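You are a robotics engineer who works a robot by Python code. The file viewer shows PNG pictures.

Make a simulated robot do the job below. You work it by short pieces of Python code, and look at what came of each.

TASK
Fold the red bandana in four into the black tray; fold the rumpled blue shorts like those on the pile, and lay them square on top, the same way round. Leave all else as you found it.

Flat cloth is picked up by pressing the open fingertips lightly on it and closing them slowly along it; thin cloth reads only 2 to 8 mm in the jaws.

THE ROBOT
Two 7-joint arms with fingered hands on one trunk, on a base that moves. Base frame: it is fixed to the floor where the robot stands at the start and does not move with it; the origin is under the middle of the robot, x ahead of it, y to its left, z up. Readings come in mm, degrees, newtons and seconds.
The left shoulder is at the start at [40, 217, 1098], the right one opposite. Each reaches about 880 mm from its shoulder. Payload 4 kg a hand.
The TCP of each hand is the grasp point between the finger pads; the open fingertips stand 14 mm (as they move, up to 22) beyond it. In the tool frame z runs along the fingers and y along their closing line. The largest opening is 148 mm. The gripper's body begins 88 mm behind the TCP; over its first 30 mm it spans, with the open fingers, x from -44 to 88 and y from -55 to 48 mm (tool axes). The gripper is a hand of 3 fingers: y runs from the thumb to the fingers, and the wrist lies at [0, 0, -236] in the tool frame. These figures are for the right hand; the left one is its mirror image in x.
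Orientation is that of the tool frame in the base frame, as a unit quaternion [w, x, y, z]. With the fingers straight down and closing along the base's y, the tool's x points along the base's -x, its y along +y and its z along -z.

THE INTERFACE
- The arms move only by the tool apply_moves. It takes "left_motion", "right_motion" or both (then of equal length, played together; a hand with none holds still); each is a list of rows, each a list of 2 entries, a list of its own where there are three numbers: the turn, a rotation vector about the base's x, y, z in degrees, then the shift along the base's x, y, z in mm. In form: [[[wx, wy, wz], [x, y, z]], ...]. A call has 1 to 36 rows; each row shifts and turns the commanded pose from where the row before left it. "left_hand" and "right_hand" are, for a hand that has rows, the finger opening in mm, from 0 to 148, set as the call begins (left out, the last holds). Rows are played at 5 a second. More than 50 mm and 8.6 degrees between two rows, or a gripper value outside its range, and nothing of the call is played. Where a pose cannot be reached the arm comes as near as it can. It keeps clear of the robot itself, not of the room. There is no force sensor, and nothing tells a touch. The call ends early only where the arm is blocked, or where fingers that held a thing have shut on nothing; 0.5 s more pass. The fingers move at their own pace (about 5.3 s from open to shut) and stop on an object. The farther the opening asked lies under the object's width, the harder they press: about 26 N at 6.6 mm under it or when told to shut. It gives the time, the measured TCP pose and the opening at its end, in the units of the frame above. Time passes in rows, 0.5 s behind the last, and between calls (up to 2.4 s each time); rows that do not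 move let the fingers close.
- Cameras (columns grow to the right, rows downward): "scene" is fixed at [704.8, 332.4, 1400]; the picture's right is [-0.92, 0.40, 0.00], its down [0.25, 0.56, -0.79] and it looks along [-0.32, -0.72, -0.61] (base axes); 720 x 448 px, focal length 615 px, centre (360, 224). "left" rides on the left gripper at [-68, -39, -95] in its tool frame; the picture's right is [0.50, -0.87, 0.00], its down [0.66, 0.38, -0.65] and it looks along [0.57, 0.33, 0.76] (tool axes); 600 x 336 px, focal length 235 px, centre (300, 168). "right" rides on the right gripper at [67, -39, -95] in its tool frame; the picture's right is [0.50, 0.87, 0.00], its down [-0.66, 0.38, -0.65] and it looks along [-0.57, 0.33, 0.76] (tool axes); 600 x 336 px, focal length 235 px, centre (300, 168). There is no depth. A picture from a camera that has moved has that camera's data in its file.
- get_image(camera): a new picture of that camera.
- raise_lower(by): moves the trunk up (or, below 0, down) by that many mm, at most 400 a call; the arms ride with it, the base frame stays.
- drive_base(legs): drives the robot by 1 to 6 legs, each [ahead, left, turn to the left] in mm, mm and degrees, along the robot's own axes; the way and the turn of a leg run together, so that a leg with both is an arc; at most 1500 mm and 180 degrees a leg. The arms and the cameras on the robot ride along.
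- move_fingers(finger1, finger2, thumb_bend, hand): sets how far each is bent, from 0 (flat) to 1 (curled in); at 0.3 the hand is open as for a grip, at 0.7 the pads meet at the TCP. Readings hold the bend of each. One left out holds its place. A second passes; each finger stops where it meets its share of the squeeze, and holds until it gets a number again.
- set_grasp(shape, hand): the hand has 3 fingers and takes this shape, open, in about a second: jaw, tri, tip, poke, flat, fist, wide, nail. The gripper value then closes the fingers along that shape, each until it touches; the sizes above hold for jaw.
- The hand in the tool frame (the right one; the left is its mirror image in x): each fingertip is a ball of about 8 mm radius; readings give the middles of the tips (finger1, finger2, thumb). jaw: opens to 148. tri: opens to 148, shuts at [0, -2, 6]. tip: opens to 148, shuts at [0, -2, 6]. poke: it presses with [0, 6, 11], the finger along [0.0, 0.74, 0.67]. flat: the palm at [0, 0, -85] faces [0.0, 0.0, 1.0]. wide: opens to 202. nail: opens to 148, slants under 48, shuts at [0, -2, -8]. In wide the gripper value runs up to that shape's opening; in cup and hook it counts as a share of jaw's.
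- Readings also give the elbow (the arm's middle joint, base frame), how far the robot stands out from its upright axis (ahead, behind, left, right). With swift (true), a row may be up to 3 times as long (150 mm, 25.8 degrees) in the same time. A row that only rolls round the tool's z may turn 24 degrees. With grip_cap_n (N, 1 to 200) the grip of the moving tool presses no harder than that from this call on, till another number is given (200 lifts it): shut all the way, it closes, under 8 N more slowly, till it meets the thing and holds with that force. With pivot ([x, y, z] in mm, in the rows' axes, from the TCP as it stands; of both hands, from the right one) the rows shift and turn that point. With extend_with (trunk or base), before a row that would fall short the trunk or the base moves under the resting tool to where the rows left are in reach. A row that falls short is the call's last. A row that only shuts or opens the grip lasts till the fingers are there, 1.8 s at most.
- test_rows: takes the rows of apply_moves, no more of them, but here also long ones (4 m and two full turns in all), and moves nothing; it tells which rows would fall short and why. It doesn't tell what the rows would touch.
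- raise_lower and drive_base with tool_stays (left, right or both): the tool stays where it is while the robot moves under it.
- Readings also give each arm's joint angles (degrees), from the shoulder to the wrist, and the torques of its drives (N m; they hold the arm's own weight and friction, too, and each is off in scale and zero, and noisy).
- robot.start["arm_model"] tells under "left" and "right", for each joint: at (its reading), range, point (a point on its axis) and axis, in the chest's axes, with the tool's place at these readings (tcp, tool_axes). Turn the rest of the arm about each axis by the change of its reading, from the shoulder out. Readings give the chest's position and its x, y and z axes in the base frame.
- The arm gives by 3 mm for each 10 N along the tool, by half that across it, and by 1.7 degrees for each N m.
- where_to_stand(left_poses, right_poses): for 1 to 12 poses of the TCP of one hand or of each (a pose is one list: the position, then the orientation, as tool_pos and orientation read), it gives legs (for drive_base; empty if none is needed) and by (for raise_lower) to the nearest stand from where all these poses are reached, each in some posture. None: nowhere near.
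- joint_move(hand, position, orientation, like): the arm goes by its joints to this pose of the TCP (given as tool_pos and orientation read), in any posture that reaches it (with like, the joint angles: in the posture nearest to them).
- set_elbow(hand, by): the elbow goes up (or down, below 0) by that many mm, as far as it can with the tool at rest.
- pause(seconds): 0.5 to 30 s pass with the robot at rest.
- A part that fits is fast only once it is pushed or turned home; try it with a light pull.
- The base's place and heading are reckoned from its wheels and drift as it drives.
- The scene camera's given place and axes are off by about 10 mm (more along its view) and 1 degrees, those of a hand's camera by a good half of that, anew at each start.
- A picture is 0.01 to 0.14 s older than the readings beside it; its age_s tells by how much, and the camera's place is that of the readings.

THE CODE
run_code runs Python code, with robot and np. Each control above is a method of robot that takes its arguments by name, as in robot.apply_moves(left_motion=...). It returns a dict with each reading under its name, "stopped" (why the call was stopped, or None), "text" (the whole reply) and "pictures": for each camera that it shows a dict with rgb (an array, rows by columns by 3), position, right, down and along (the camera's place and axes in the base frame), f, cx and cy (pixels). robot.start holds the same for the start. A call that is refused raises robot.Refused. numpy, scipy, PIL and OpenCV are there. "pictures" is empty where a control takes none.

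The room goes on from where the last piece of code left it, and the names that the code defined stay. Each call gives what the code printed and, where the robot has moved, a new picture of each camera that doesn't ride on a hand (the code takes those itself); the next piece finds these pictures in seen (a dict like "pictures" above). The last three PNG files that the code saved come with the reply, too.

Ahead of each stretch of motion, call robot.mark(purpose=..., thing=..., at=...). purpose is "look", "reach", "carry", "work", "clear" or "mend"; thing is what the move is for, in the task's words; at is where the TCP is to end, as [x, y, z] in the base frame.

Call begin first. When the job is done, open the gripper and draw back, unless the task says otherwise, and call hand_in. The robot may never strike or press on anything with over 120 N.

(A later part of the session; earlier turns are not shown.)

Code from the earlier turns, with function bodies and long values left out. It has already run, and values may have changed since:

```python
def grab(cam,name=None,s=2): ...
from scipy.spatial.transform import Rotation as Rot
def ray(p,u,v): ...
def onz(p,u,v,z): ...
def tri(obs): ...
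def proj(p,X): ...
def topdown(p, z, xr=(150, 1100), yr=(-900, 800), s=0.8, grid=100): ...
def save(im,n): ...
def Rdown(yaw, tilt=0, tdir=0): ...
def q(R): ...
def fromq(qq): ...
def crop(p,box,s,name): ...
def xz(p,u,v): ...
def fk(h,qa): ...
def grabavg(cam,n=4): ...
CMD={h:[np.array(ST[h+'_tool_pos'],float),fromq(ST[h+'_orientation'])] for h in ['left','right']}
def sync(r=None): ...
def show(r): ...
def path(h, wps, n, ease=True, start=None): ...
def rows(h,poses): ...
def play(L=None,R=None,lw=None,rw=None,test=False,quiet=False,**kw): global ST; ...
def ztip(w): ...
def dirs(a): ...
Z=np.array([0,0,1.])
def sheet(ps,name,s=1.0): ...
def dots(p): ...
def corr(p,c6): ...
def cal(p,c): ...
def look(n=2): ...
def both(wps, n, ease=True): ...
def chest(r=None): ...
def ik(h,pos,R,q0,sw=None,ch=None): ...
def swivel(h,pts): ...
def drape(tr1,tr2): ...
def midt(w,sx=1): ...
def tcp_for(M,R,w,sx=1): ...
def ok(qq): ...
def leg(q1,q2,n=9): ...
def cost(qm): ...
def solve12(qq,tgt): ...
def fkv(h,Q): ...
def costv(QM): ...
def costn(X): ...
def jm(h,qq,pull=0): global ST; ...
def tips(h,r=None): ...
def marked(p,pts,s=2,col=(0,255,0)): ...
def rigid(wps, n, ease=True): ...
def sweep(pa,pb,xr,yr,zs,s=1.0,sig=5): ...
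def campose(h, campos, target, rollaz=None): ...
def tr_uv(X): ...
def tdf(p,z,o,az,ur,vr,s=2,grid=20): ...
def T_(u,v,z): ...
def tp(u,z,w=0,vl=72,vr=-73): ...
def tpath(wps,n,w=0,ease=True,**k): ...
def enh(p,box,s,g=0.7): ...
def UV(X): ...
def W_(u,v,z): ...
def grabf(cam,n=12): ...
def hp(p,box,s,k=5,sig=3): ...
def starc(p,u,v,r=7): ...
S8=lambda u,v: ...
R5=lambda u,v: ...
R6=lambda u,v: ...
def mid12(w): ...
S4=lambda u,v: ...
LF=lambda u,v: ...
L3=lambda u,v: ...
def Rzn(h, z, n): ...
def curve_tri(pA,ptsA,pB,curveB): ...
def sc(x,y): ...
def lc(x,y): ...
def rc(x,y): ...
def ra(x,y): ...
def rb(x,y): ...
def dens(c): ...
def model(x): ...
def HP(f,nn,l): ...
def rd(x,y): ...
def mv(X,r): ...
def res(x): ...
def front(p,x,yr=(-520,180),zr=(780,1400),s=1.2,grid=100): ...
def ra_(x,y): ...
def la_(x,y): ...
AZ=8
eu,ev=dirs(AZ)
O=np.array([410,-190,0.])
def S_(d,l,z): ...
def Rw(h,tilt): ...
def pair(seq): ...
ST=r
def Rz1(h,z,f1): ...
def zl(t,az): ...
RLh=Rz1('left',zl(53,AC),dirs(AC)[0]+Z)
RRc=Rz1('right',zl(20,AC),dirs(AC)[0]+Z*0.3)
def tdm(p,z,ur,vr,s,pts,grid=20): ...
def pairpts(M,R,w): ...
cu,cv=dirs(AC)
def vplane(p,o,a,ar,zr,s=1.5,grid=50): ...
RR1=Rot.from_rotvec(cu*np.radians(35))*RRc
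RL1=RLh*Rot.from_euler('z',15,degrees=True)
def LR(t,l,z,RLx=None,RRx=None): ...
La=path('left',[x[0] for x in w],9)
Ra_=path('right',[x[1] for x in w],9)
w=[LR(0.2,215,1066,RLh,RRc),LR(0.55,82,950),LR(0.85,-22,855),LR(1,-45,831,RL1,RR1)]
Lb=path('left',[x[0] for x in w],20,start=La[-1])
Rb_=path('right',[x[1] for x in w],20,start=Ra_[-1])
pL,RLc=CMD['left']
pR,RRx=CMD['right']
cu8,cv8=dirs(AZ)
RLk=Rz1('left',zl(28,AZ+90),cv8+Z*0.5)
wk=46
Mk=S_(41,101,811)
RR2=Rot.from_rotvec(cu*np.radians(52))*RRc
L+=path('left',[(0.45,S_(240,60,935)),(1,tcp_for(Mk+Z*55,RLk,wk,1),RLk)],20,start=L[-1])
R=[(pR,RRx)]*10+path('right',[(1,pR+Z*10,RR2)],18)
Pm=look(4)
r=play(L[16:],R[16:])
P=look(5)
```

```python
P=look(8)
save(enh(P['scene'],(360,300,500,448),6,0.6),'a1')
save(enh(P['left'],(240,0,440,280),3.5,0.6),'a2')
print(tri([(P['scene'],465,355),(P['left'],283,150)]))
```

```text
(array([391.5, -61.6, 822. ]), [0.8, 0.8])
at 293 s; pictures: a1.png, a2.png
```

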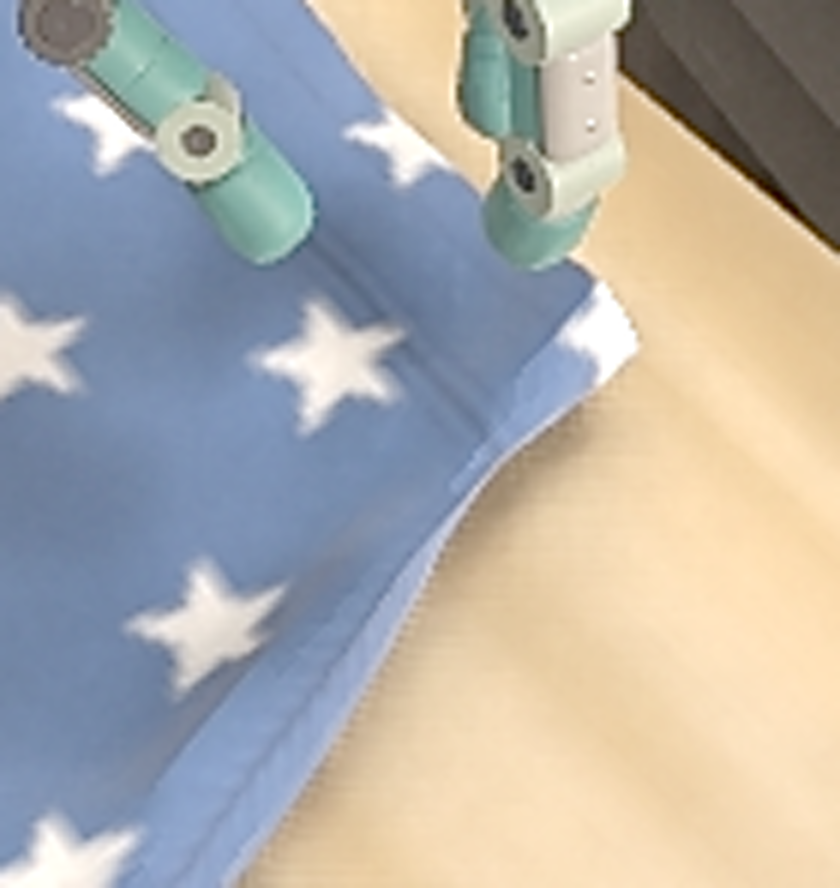

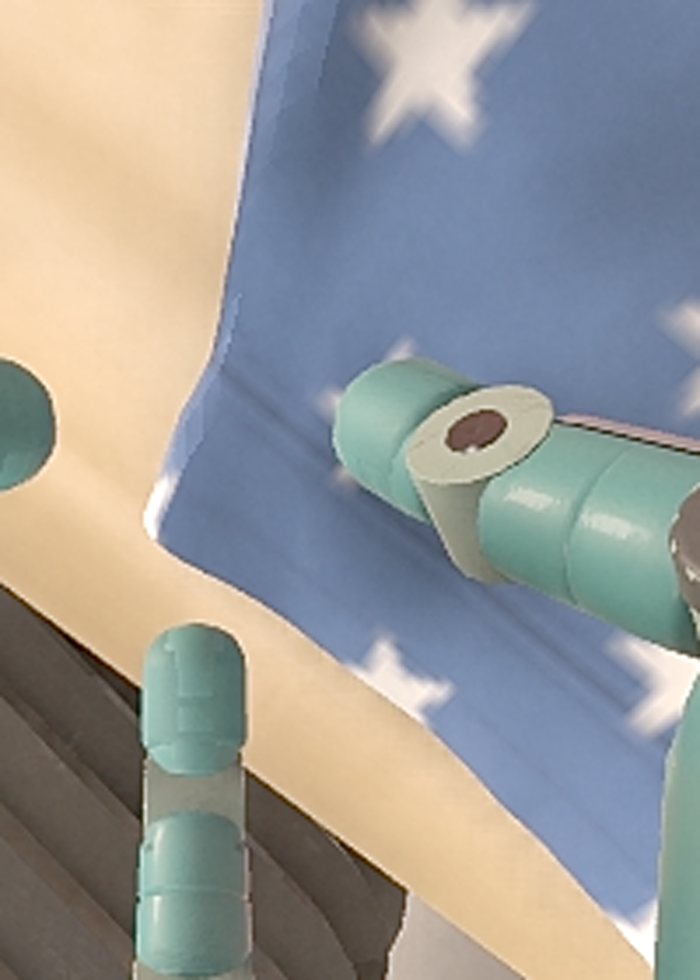

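```python
Mk=S_(44,98,811);wk=47
L=path('left',[(1,tcp_for(Mk,RLk,wk,1))],5)
robot.mark(purpose='reach',thing='waist corners of the blue shorts',at=[float(x) for x in L[-1][0]])
r=play(L,None)
print(tips('left').round(1))
P=look(3)
save(enh(P['left'],(150,0,450,336),2.5,0.7),'a2')
```

```text
t 294.8 stopped None base [50.5, -114.5, -0.0] chest [58.4, -119.4, 1047.8]
left [438.2, -76.8, 826.1] err [-0.2 -1.   2.4] rot [ 0.1  0.1 -0.2] w 47.1 [0.58, 0.58, 0.57] tips [[-26.9, 15.2, 5.9], [25.8, 17.0, 5.5], [0.2, -31.1, 5.9]]
   q [102.6, 1.8, -106.9, 102.3, -115.9, 122.3, 32.2] tau [15.8, 0.58, 4.69, -2.0, -0.29, -0.12, 0.03] elb [454.0, 81.0, 1120.0]
right [441.0, -229.5, 842.2] err [-0.3 -1.1  1.2] rot [-0. -0. -0.] w 0.0 [0.68, 0.68, 0.7] tips [[7.9, 5.2, 6.9], [-8.4, 7.6, 6.1], [-0.4, -6.9, 7.1]]
   q [80.2, 67.2, -93.8, 134.8, -98.8, 34.6, -68.5] tau [7.51, 0.5, 4.63, 0.85, 0.11, -0.45, 0.03] elb [261.0, -659.0, 1018.0]
[[434.4 -47.  835.5]
 [412.1 -90.1 814.8]
 [466.3 -84.1 813.4]]
at 295 s; pictures: scene, a2.png
```

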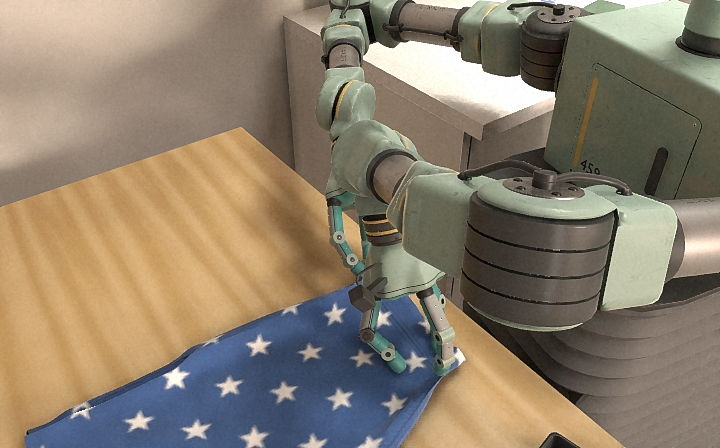

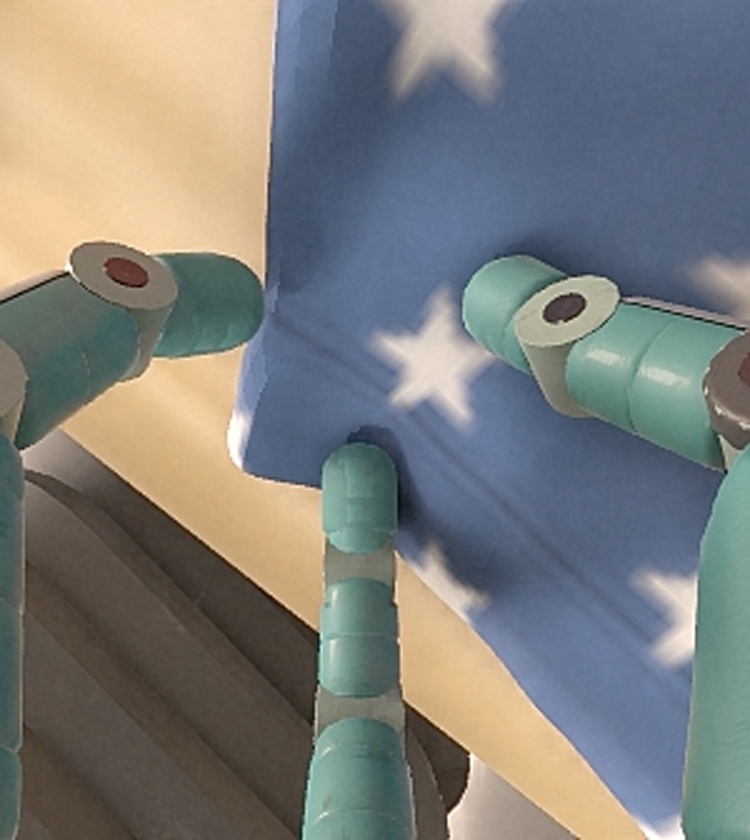

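```python
Mk=S_(44,98,810)
L=[(tcp_for(Mk,RLk,max(0,47-5.6*(i+2)),1),RLk) for i in range(12)]
r=play(L,None,lw=0,grip_cap_n=22)
robot.mark(purpose='carry',thing='blue shorts, folded leg on leg',at=[float(x) for x in CMD['left'][0]+Z*75])
L=path('left',[(1,CMD['left'][0]+Z*75+eu*12)],6);R=path('right',[(1,CMD['right'][0]+Z*55+eu*28)],6)
r=play(L,R)
P=look(5)
save(np.hstack([enh(P['left'],(150,0,450,336),3),enh(P['right'],(100,0,400,336),3)]),'a0')
save(enh(P['scene'],(280,220,500,448),4,0.6),'a1')
```

```text
t 297.7 stopped None base [50.6, -114.5, -0.0] chest [58.7, -119.6, 1047.8]
left [441.2, -86.9, 819.5] err [ 1.4 -0.8  2.3] rot [ 0.2 -0.1 -0.1] w 0.0 [0.71, 0.72, 0.7] tips [[-4.2, 1.5, 6.4], [1.8, 7.6, 3.0], [0.1, -7.9, 5.6]]
   q [101.9, 0.1, -107.3, 100.2, -116.2, 121.9, 32.1] tau [15.18, 0.43, 4.37, -0.74, 0.39, 0.22, 0.06] elb [454.0, 71.0, 1115.0]
right [441.0, -229.6, 842.1] err [-0.3 -1.2  1.1] rot [-0.   0.1 -0.1] w 0.0 [0.68, 0.68, 0.7] tips [[7.9, 5.2, 6.9], [-8.4, 7.6, 6.1], [-0.4, -6.9, 7.1]]
   q [80.2, 67.2, -93.8, 134.8, -98.8, 34.6, -68.5] tau [8.31, 1.42, 4.79, 1.05, -0.04, -0.49, 0.05] elb [261.0, -659.0, 1018.0]
t 299.7 stopped None base [50.5, -114.5, -0.0] chest [59.0, -119.4, 1047.7]
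left [452.3, -84.7, 893.0] err [ 0.6 -0.2  0.8] rot [ 0.2  0.1 -0. ] w 2.1 [0.7, 0.7, 0.69] tips [[-5.5, 3.9, 6.4], [7.1, 4.9, 5.3], [-0.5, -8.0, 4.8]]
   q [111.2, 1.0, -105.4, 97.6, -110.6, 126.2, 23.9] tau [17.53, 0.75, 5.28, -2.75, 0.1, 0.4, 0.0] elb [438.0, 76.0, 1173.0]
right [469.3, -225.4, 896.8] err [ 0.3 -0.9  0.8] rot [-0.   0.1  0. ] w 0.0 [0.68, 0.68, 0.7] tips [[7.9, 5.2, 6.9], [-8.4, 7.6, 6.1], [-0.4, -6.9, 7.1]]
   q [86.6, 64.7, -88.5, 130.8, -89.9, 42.1, -72.3] tau [9.33, -0.42, 5.48, -0.07, 0.0, -0.6, 0.1] elb [278.0, -652.0, 1039.0]
at 300 s; pictures: scene, a0.png, a1.png
```

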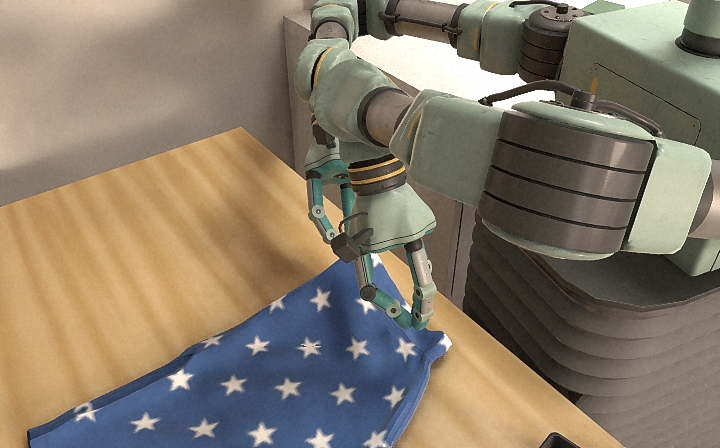

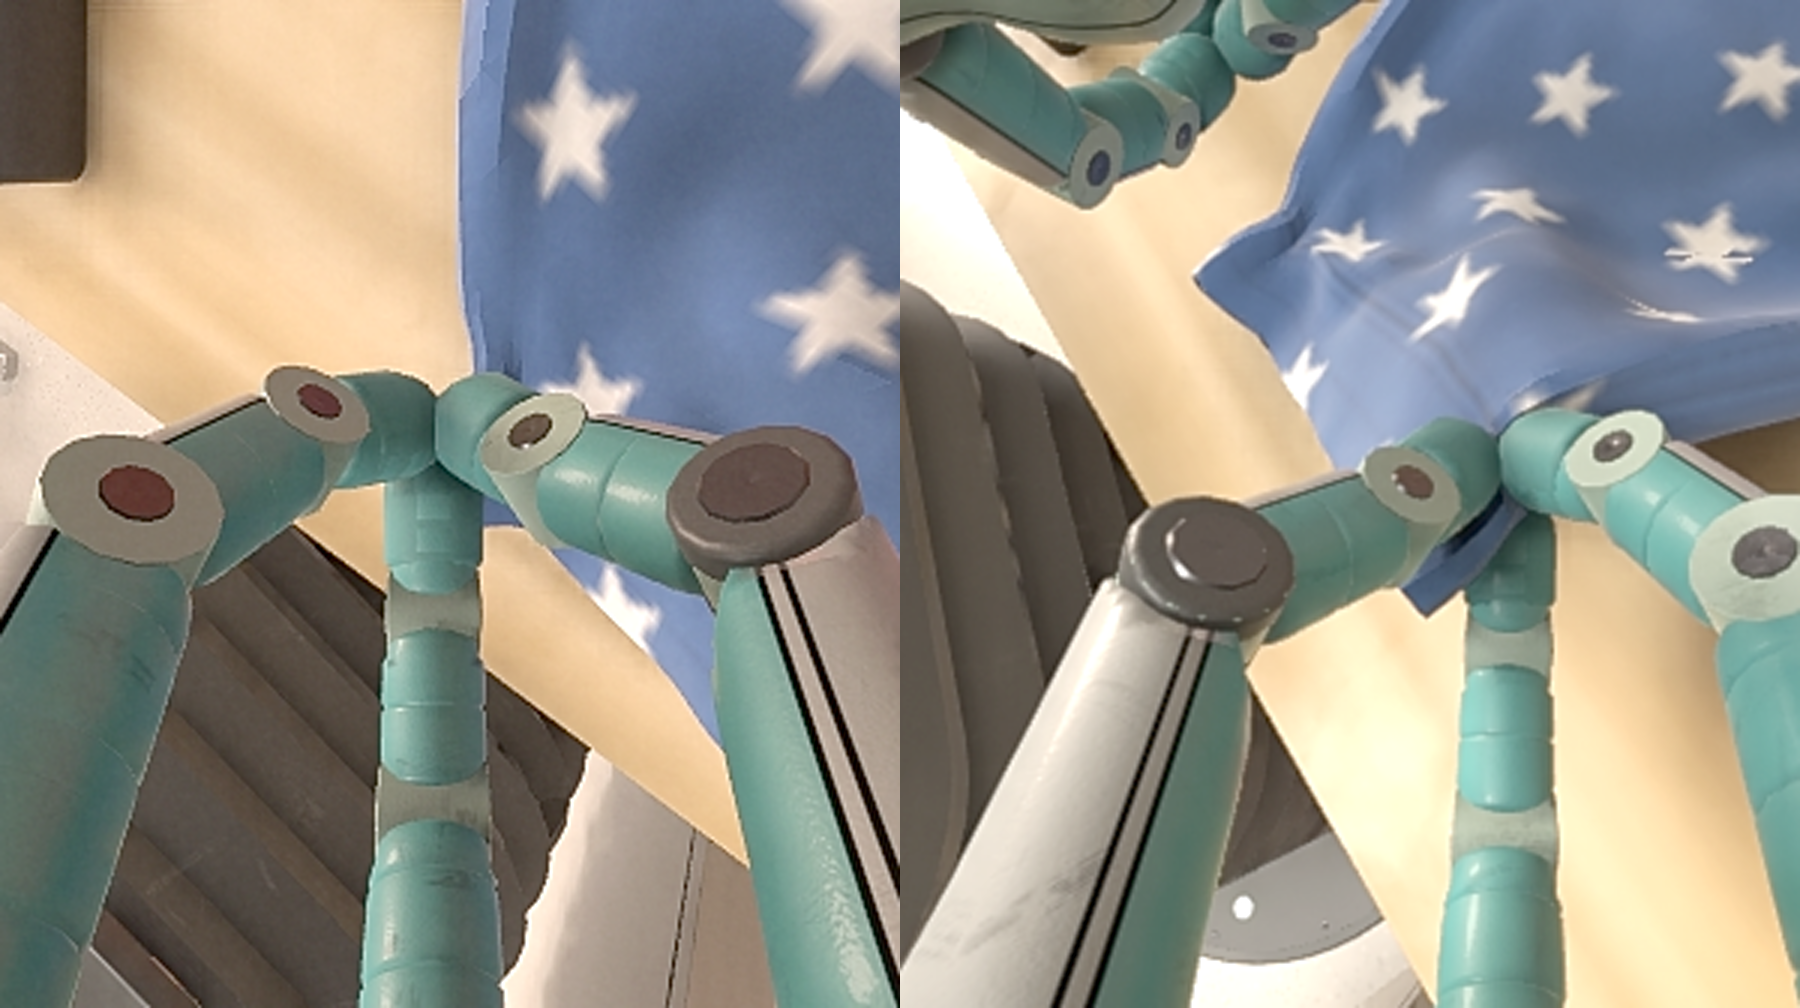

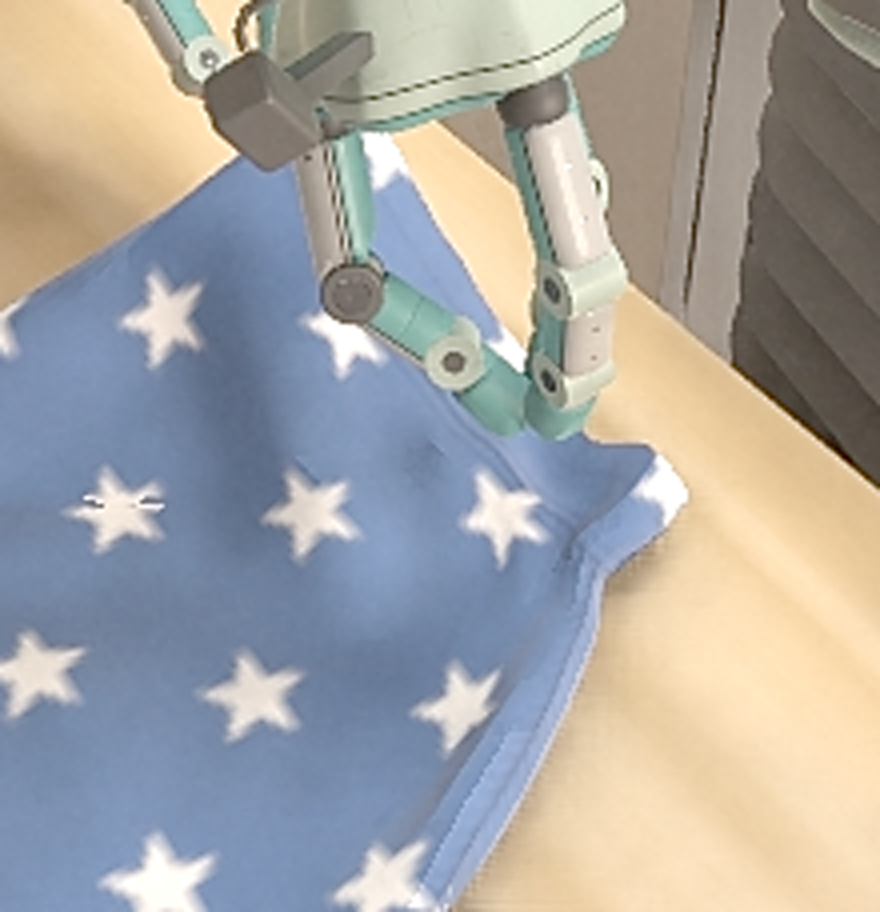

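```python
def Rzy(z,y):
    z=np.array(z,float);z/=np.linalg.norm(z);y=np.array(y,float);y=y-z*(y@z);y/=np.linalg.norm(y)
    return Rot.from_matrix(np.stack([np.cross(y,z),y,z],1))
pR,RRx=CMD['right']
RR3=RRx*Rot.from_euler('z',40,degrees=True)
print(RR3.apply(Z).round(2),RR3.apply([.866,.5,0]).round(2))
RLp=Rzy(zl(50,5),-dirs(5)[1])
R=path('right',[(0.5,S_(115,-20,1030)),(1,S_(195,15,1125),RR3)],22)
L=path('left',[(0.4,S_(55,150,950)),(1,S_(85,125,1005),RLp)],22)
r=play(L,R,test=True)
qq=np.array(ST['left_joint angles'])
for p_,R_ in L: qq,e=ik('left',p_,R_,qq)
print(qq.round(),e)
```

```text
[ 0.2   0.79 -0.58] [ 0.82 -0.46 -0.35]
left_motion 22 max step 10.0 7.9
right_motion 22 max step 16.1 2.3
every row is in reach
left fingertips at the last pose, as now bent (base frame): [[478.0, -58.0, 998.0], [486.0, -59.0, 1008.0], [480.0, -46.0, 1003.0]]
right fingertips at the last pose, as now bent (base frame): [[610.0, -148.0, 1118.0], [594.0, -147.0, 1115.0], [603.0, -140.0, 1128.0]]
[ 113.   17.  -85.  141. -164.  144.  156.] 1.0200860322420338e-05
at 300 s; pictures: scene
```

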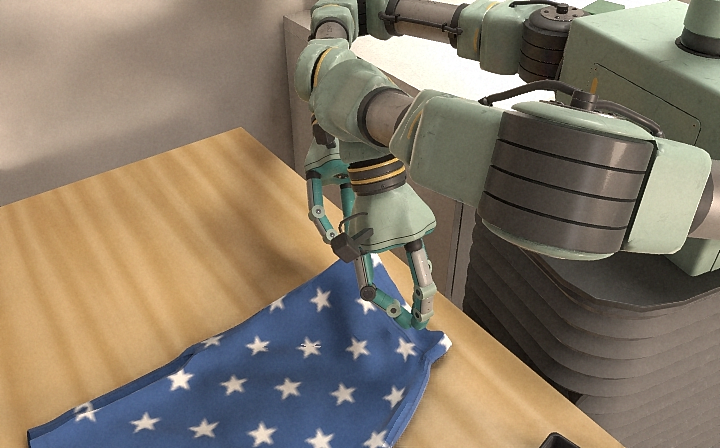

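```python
RLp=Rzy(zl(25,30),-dirs(50)[0])
L=path('left',[(0.4,S_(40,175,935)),(1,S_(70,190,1010),RLp)],18)
R=path('right',[(0.5,S_(115,-20,1030)),(1,S_(195,15,1125),RR3)],18)
r=play(L,R,test=True)
if 'every row is in reach' in r['text']:
    robot.mark(purpose='mend',thing='waist corners of the blue shorts',at=[float(x) for x in L[-1][0]])
    r=play(L,R,lw=70)
    P=look(5)
    sheet([P['left'],P['right']],'a0',1.5)
```

```text
left_motion 18 max step 14.1 5.9
right_motion 18 max step 19.6 2.8
every row is in reach
left fingertips at the last pose, as now bent (base frame): [[449.0, 10.0, 1003.0], [458.0, 1.0, 1006.0], [459.0, 15.0, 1010.0]]
right fingertips at the last pose, as now bent (base frame): [[610.0, -148.0, 1118.0], [594.0, -147.0, 1115.0], [603.0, -140.0, 1128.0]]
t 303.9 stopped None base [50.5, -114.5, -0.0] chest [59.3, -118.0, 1048.3]
left [453.7, 8.1, 1010.9] err [0.8 0.2 0.9] rot [0.2 0.  0. ] w 71.2 [0.51, 0.51, 0.51] tips [[-36.6, 21.9, 5.1], [38.2, 22.2, 6.6], [-0.6, -43.6, 5.8]]
   q [118.3, 26.5, -83.7, 126.8, -128.0, 134.7, 100.6] tau [14.72, -1.94, 4.42, -3.4, -0.38, 0.06, 0.05] elb [393.0, 235.0, 1213.0]
right [601.5, -148.4, 1125.4] err [ 0.5 -0.4  0.4] rot [-0.1 -0.3  0. ] w 0.0 [0.69, 0.68, 0.7] tips [[7.9, 5.2, 6.9], [-7.5, 8.9, 5.2], [-0.4, -6.9, 7.1]]
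   q [110.9, 37.5, -82.5, 89.7, -73.0, 68.1, -45.5] tau [14.85, -2.61, 6.18, -2.06, 0.15, -0.63, 0.05] elb [381.0, -533.0, 1162.0]
at 304 s; pictures: scene, a0.png
```

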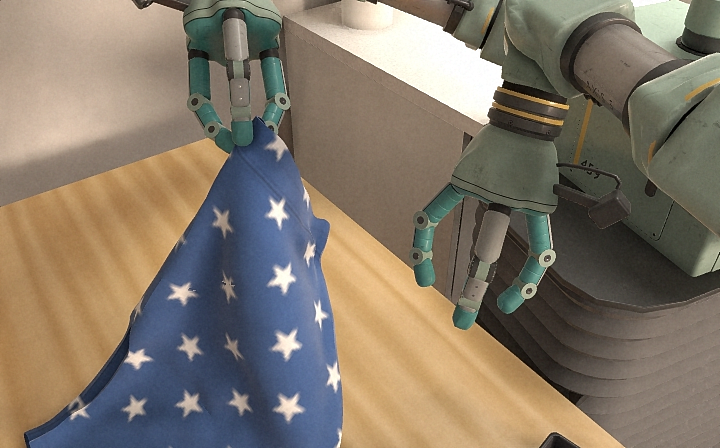

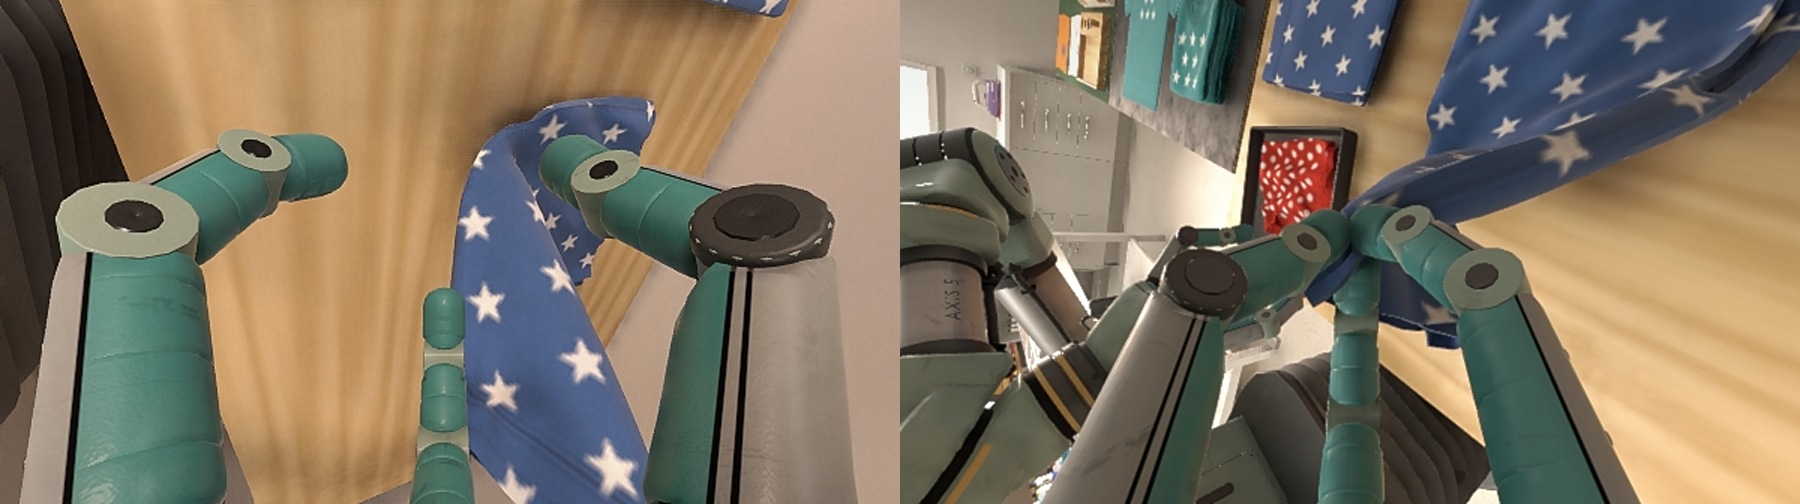

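```python
P=look(8)
save(enh(P['scene'],(230,100,370,300),5,0.6),'a1')
save(enh(P['right'],(250,120,430,280),6,0.55),'a2')
save(enh(P['left'],(260,160,460,336),5,0.6),'a3')
```

```text
at 304 s; pictures: a1.png, a2.png, a3.png
```

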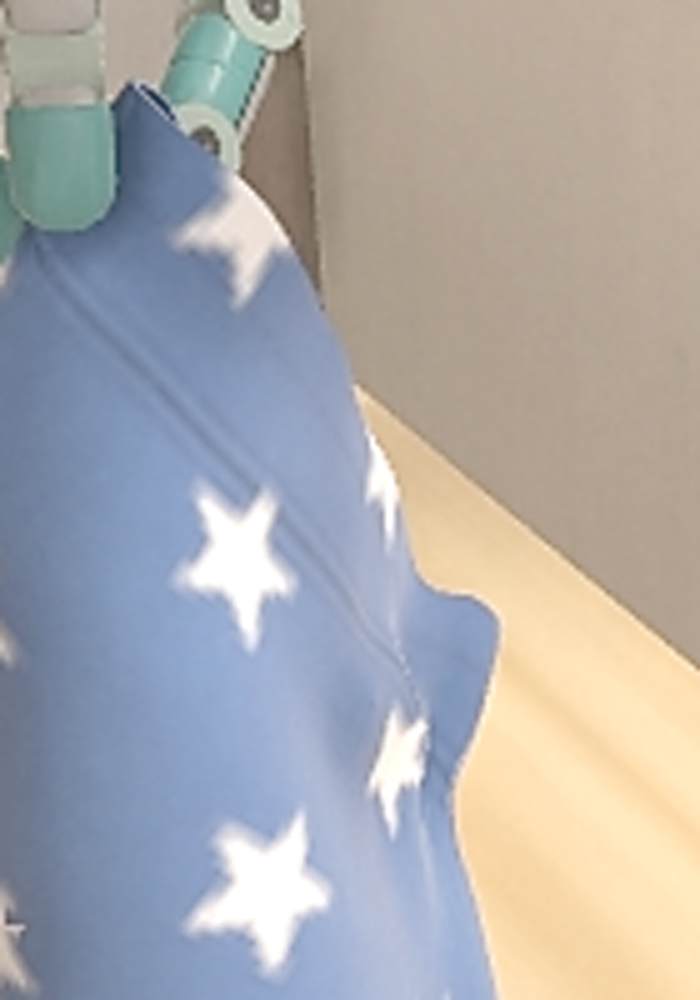

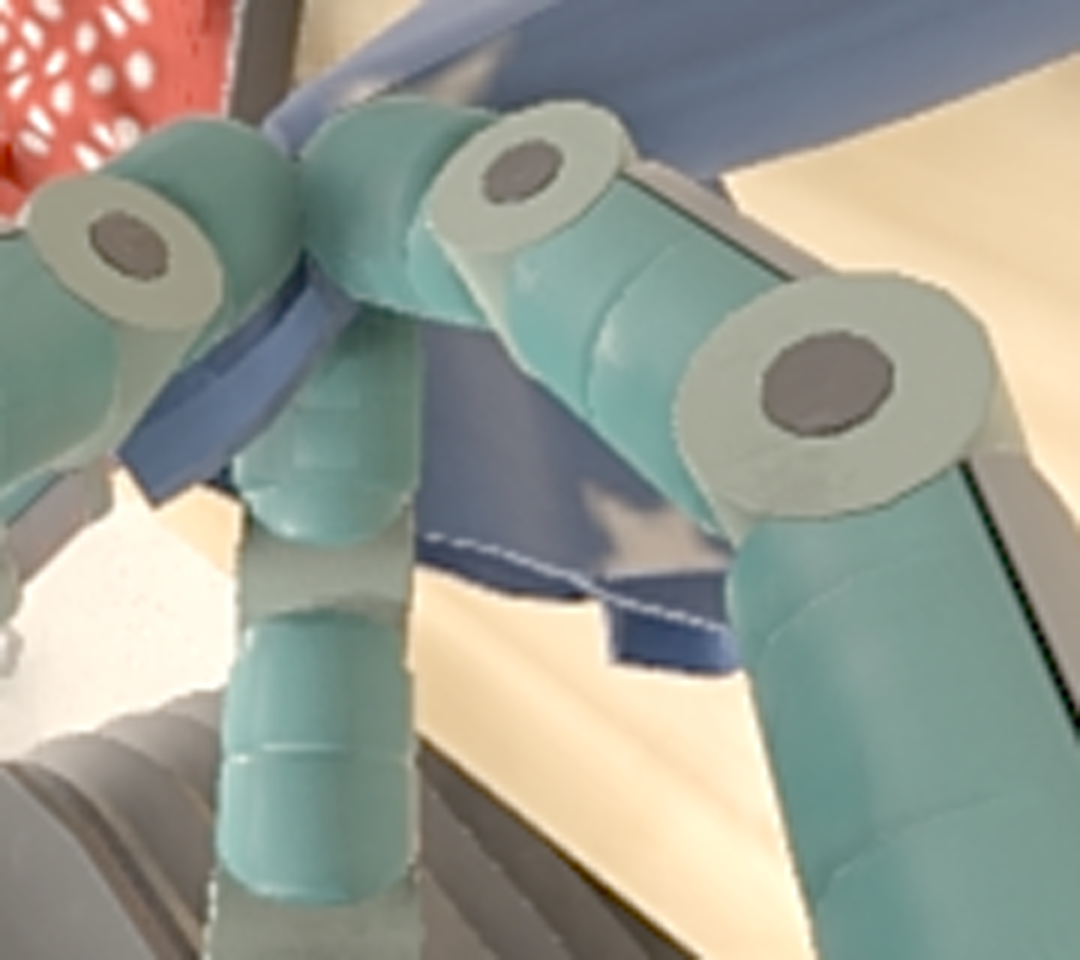

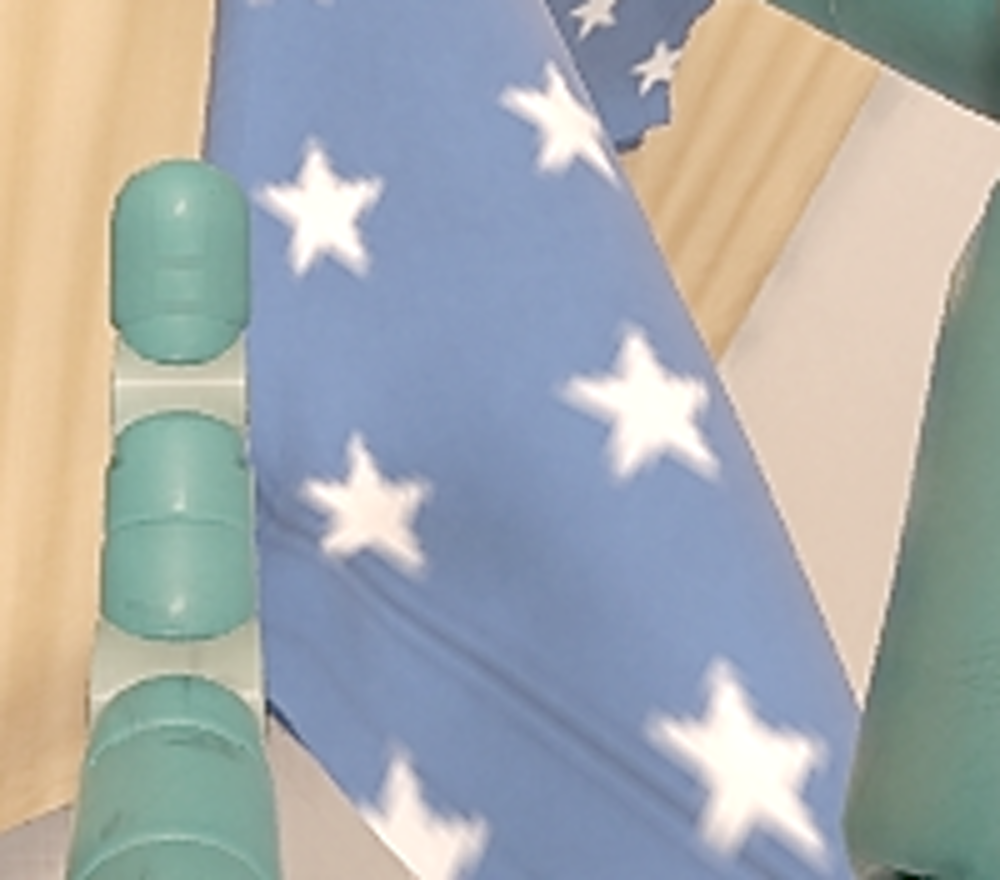

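```python
def s5(x,y): return 230+x/5,100+y/5
def l5(x,y): return 260+x/5,160+y/5
def r6(x,y): return 250+x/6,120+y/6
S,Lc,Rc=P['scene'],P['left'],P['right']
st={'55,77':(s5(240,560),l5(745,765)),'55,154':(s5(400,765),l5(368,510)),'0,115':(s5(385,480),l5(415,835)),'107,115':(s5(265,890),l5(645,405)),'107,192':((320,313),l5(322,212))}
X={}
for k,(a,b) in st.items(): X[k],e=tri([(S,*a),(Lc,*b)]);print(k,X[k],e)
print('corner',tri([(S,*s5(490,605)),(Rc,*r6(735,672))]),tri([(S,*s5(425,585)),(Rc,*r6(615,620))]))
print('inner star',tri([(S,*s5(385,480)),(Rc,*r6(650,560))]))
print(S['position'],Lc['position'],Rc['position'])
```

```text
55,77 [ 590.  -107.1 1061.6] [1.2, 1.2]
55,154 [ 558.2 -120.4  992.2] [1.6, 1.6]
0,115 [ 549.5 -146.4 1041.9] [0.9, 0.9]
107,115 [ 598.5  -78.9 1007.6] [0.8, 0.8]
107,192 [562.2 -86.4 939.5] [0.7, 0.7]
corner (array([ 523.8, -171.1,  980.5]), [4.7, 4.7]) (array([ 536.9, -155.8, 1006.5]), [2.8, 2.8])
inner star (array([ 550.7, -159.6, 1028.2]), [5.9, 5.9])
[ 699.53564848  327.12678456 1393.79090932] [ 392.61288546   55.80456672 1100.87716215] [ 652.78703203 -211.21146767 1219.92581554]
at 304 s; pictures: none, as the robot has not moved
```

```python
robot.mark(purpose='carry',thing='blue shorts, folded leg on leg',at=[730,-90,1352])
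r=robot.raise_lower(by=180);ST=r
for h in CMD: CMD[h][0]=CMD[h][0]+Z*180
show(r)
RR4=Rot.from_euler('z',-45,degrees=True)*CMD['right'][1]
RLp=Rzy(zl(52,8),-dirs(8)[1])
R=path('right',[(1,(730,-95,1352),RR4)],14)
L=path('left',[(1,(545,-30,1262),RLp)],14)
r=play(L,R,test=True)
qq=np.array(ST['left_joint angles'])
for p_,R_ in L: qq,e=ik('left',p_,R_,qq)
print(qq.round(),e)
```

```text
t 307.1 stopped None base [50.5, -114.5, -0.0] chest [60.4, -118.3, 1227.5]
left [454.6, 8.1, 1188.9] err [ 1.7  0.2 -1.1] rot [0.3 0.1 0. ] w 71.2 [0.51, 0.51, 0.51] tips [[-36.6, 21.9, 5.1], [38.2, 22.2, 6.6], [-0.6, -43.6, 5.8]]
   q [117.8, 26.5, -83.3, 126.9, -128.7, 135.4, 100.3] tau [14.75, -1.61, 4.87, -3.52, -0.18, 0.07, -0.05] elb [394.0, 235.0, 1390.0]
right [602.6, -148.8, 1303.0] err [ 1.6 -0.8 -2. ] rot [ 0.1  0.4 -0. ] w 0.0 [0.69, 0.68, 0.7] tips [[7.9, 5.2, 6.9], [-7.5, 8.9, 5.2], [-0.4, -6.9, 7.1]]
   q [111.2, 37.6, -83.4, 89.5, -71.9, 67.7, -45.7] tau [15.62, -2.71, 7.0, -2.29, 0.33, -0.65, 0.02] elb [380.0, -533.0, 1343.0]
left_motion 14 max step 11.1 5.3
right_motion 14 max step 13.3 4.1
every row is in reach
left fingertips at the last pose, as now bent (base frame): [[529.0, -54.0, 1230.0], [576.0, -48.0, 1288.0], [544.0, 13.0, 1258.0]]
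right fingertips at the last pose, as now bent (base frame): [[737.0, -101.0, 1344.0], [725.0, -91.0, 1341.0], [737.0, -91.0, 1354.0]]
[ 117.   24.  -82.  126. -161.  137.  142.] 4.612275809810889e-06
at 307 s; pictures: scene
```

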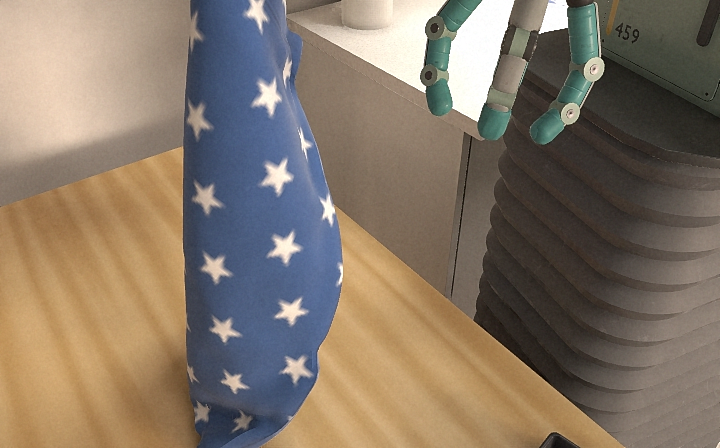

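```python
RR4=Rot.from_euler('z',-62,degrees=True)*CMD['right'][1]
R=path('right',[(0.35,(630,-138,1356)),(1,(735,-90,1368),RR4)],18)
L=path('left',[(1,(545,-20,1280),RLp)],18)
r=play(L,R,test=True)
if 'every row is in reach' in r['text']:
    robot.mark(purpose='carry',thing='blue shorts, folded leg on leg',at=[735,-90,1368])
    r=play(L,R)
    P=look(5)
    sheet([P['left'],P['right']],'a0',1.5)
```

```text
left_motion 18 max step 9.3 4.1
right_motion 18 max step 12.2 4.4
every row is in reach
left fingertips at the last pose, as now bent (base frame): [[530.0, -44.0, 1248.0], [576.0, -38.0, 1306.0], [544.0, 23.0, 1276.0]]
right fingertips at the last pose, as now bent (base frame): [[740.0, -98.0, 1360.0], [732.0, -84.0, 1357.0], [743.0, -88.0, 1370.0]]
t 315.4 stopped None base [50.5, -114.5, -0.0] chest [60.4, -117.2, 1228.2]
left [545.9, -19.5, 1279.8] err [ 0.9  0.5 -0.2] rot [-0.2  0.3 -0. ] w 71.2 [0.51, 0.51, 0.51] tips [[-36.6, 21.9, 5.1], [38.2, 22.2, 6.6], [-0.6, -43.6, 5.8]]
   q [122.4, 26.1, -84.1, 125.0, -152.5, 130.5, 144.8] tau [13.68, -1.59, 4.65, -3.71, -0.68, -0.24, 0.04] elb [381.0, 232.0, 1414.1]
right [735.2, -90.7, 1367.6] err [ 0.2 -0.7 -0.4] rot [-0.2 -0.1  0.1] w 0.0 [0.69, 0.69, 0.7] tips [[7.9, 5.2, 6.9], [-6.6, 10.5, 5.1], [-0.4, -6.9, 7.1]]
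   q [130.5, 8.4, -106.1, 70.6, -110.9, 68.8, 31.1] tau [16.1, 2.14, 4.35, -4.06, -1.14, -0.8, 0.07] elb [378.0, -359.0, 1460.0]
at 318 s; pictures: scene, a0.png
```

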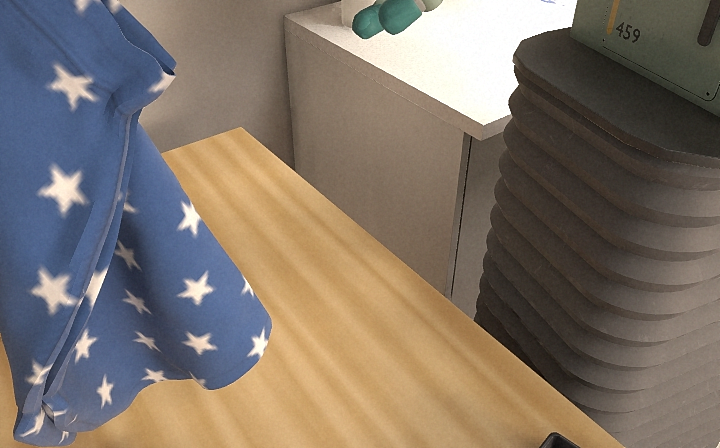

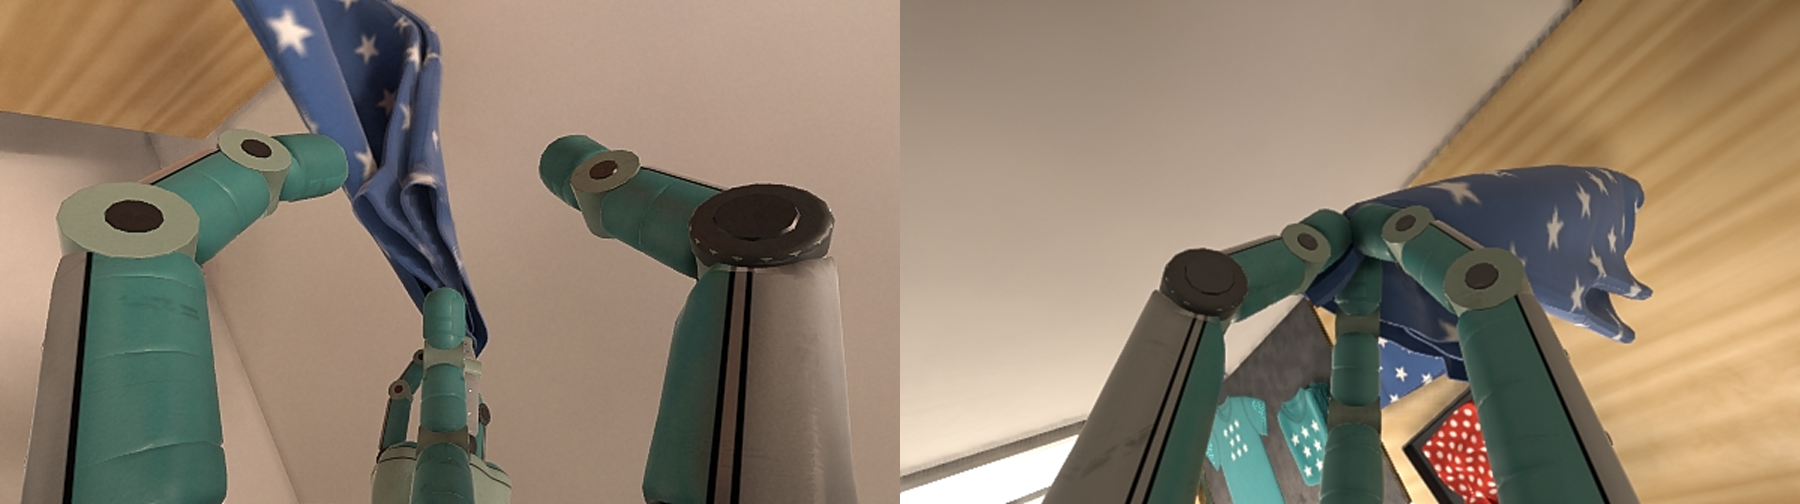

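```python
P=look(8);Pg=P
save(enh(P['left'],(200,0,360,250),4.5,0.6),'a1')
save(enh(P['scene'],(0,0,220,260),4,0.6),'a2')
save(enh(P['right'],(290,170,450,290),6,0.55),'a3')
```

```text
at 318 s; pictures: a1.png, a2.png, a3.png
```

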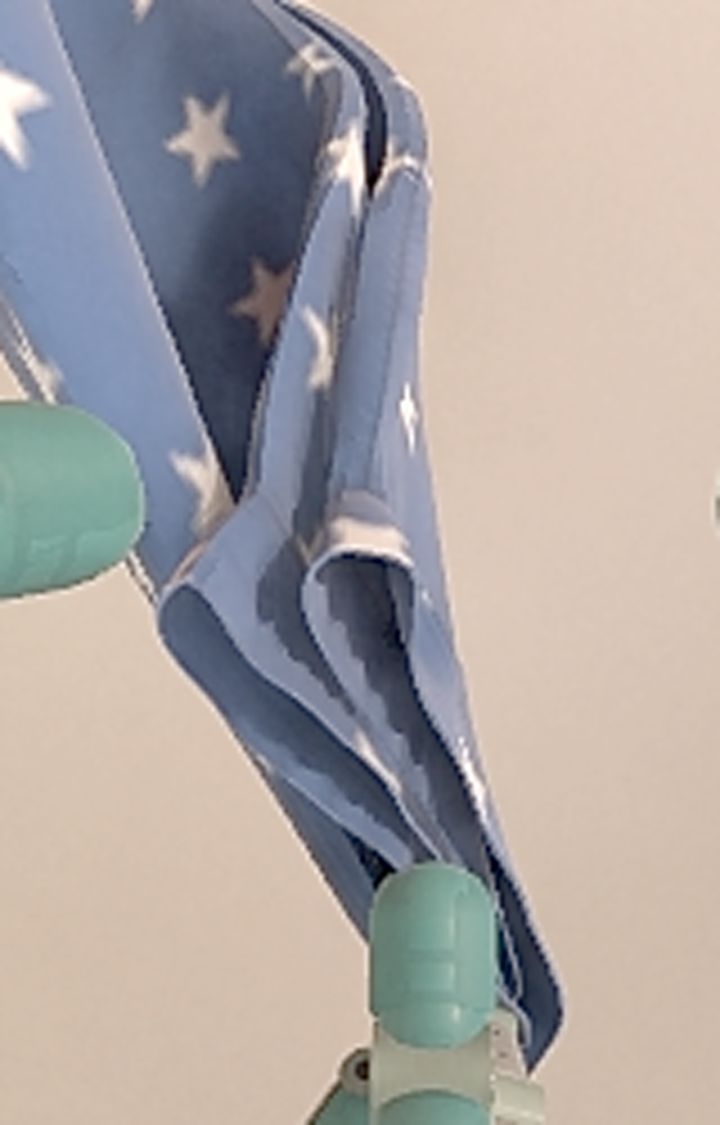

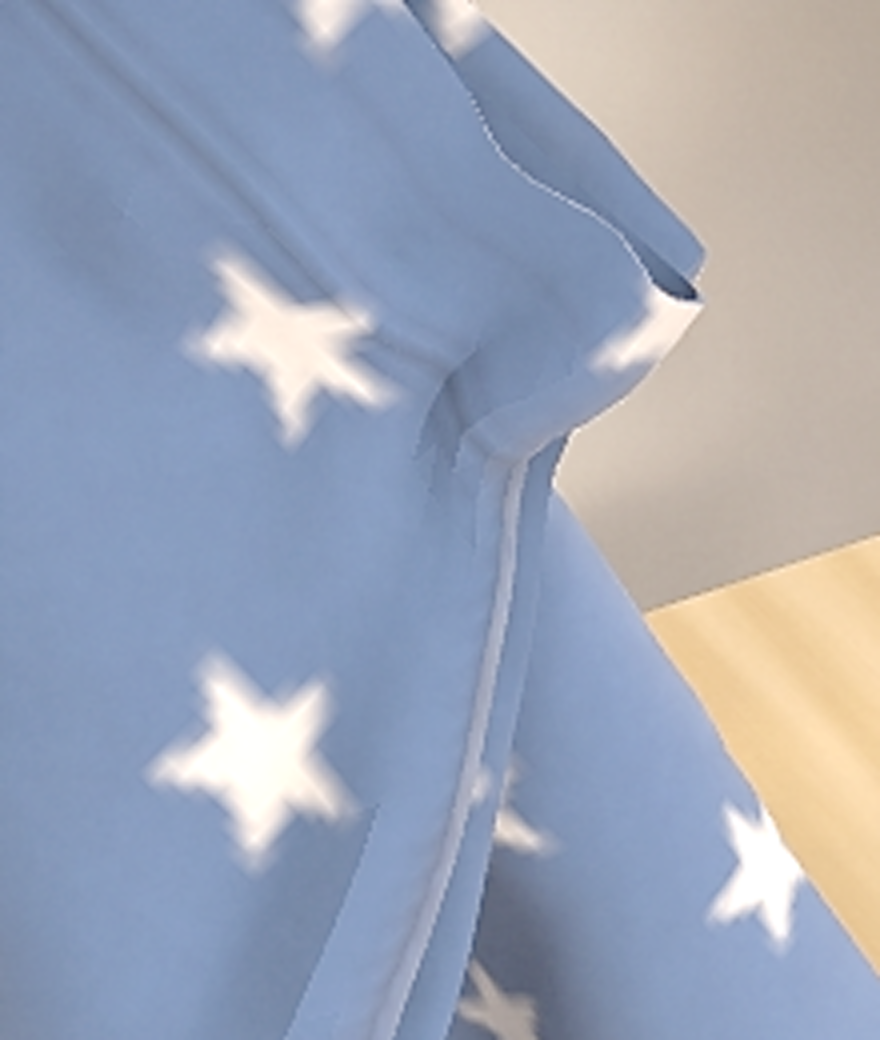

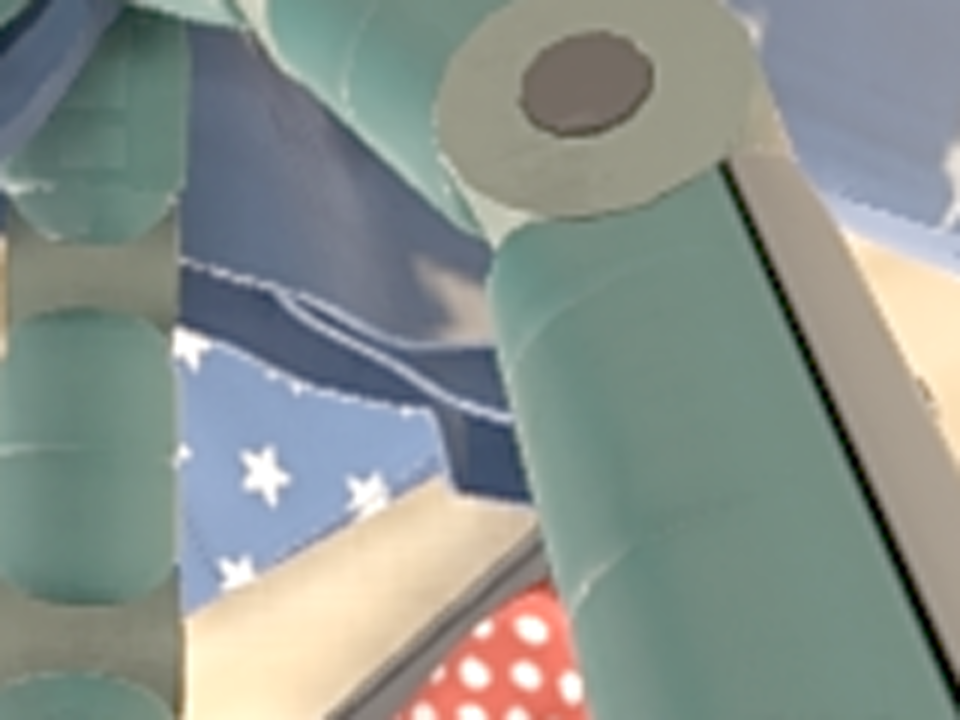

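```python
def s4(x,y): return x/4,y/4
def l4(x,y): return 200+x/4.5,y/4.5
S,Lc=P['scene'],P['left']
st={'outer corner':(s4(690,300),l4(355,551)),'outer corner side':(s4(650,285),l4(412,570)),'inner corner':(s4(703,258),l4(170,595)),'outer seam-band':(s4(520,460),l4(360,492)),'inner seam-band':(s4(570,432),l4(258,497)),
 'outer edge star':(s4(335,5),l4(478,795)),'inner edge star':(s4(470,20),l4(267,765)),'star 107,192':(s4(255,765),l4(408,412)),'star55,154':(s4(298,345),l4(430,600))}
X={}
for k,(a,b) in st.items(): X[k],e=tri([(S,*a),(Lc,*b)]);print(k,X[k],e)
_=curve_tri(S,[s4(*p) for p in [(405,0),(460,85),(500,155),(610,225),(645,280)]],Lc,[l4(*p) for p in [(412,570),(410,660),(440,740),(485,835),(560,1000)]])
_=curve_tri(S,[s4(*p) for p in [(480,10),(600,135),(700,250)]],Lc,[l4(*p) for p in [(165,610),(210,700),(280,780),(340,825),(405,865)]])
print(tips('left'),tips('right'))
```

```text
outer corner [ 664.1  -45.3 1231.8] [1.1, 1.1]
outer corner side [ 670.4  -35.7 1239.7] [1.3, 1.3]
inner corner [ 657.   -86.8 1223. ] [3.1, 3.1]
outer seam-band [ 694.2  -44.2 1211.3] [1.4, 1.4]
inner seam-band [ 685.2  -67.1 1203.7] [1.7, 1.7]
outer edge star [ 702.3  -45.4 1288.5] [7.5, 7.5]
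inner edge star [ 684.4  -90.9 1265.3] [3.0, 3.0]
star 107,192 [ 743.3  -29.  1179.5] [4.0, 4.0]
star55,154 [ 720.1  -41.5 1238.2] [2.9, 2.9]
[101.   0.] (array([ 693.9,  -49.9, 1278.8]), [0.1, 0.1]) [298. 164.]
[115.  21.] (array([ 689.4,  -48.6, 1266.6]), [0.0, 0.0]) [294. 154.]
[125.  39.] (array([ 686.3,  -47.1, 1256.4]), [0.0, 0.0]) [291. 145.]
[152.  56.] (array([ 673.7,  -39.6, 1246.6]), [0.0, 0.0]) [291. 133.]
[161.  70.] (array([ 670.8,  -35.9, 1240. ]), [0.9, 0.9]) [292. 127.]
[120.   2.] (array([ 682.6,  -93.2, 1262.7]), [0.0, 0.0]) [256. 166.]
[150.  34.] (array([ 668.5,  -93.9, 1240.3]), [0.0, 0.0]) [243. 148.]
[175.  62.] (array([ 657.1,  -89. , 1224.6]), [4.1, 4.1]) [237. 136.]
[[ 530.42879406  -43.86088107 1247.98224929]
 [ 577.54704635  -37.42434501 1305.73881866]
 [ 544.00923345   24.24773754 1275.61425494]] [[ 740.13255767  -98.08192728 1359.96868134]
 [ 731.70304538  -85.76460351 1355.6319939 ]
 [ 744.42741224  -87.40287138 1369.07098815]]
at 318 s; pictures: none, as the robot has not moved
```

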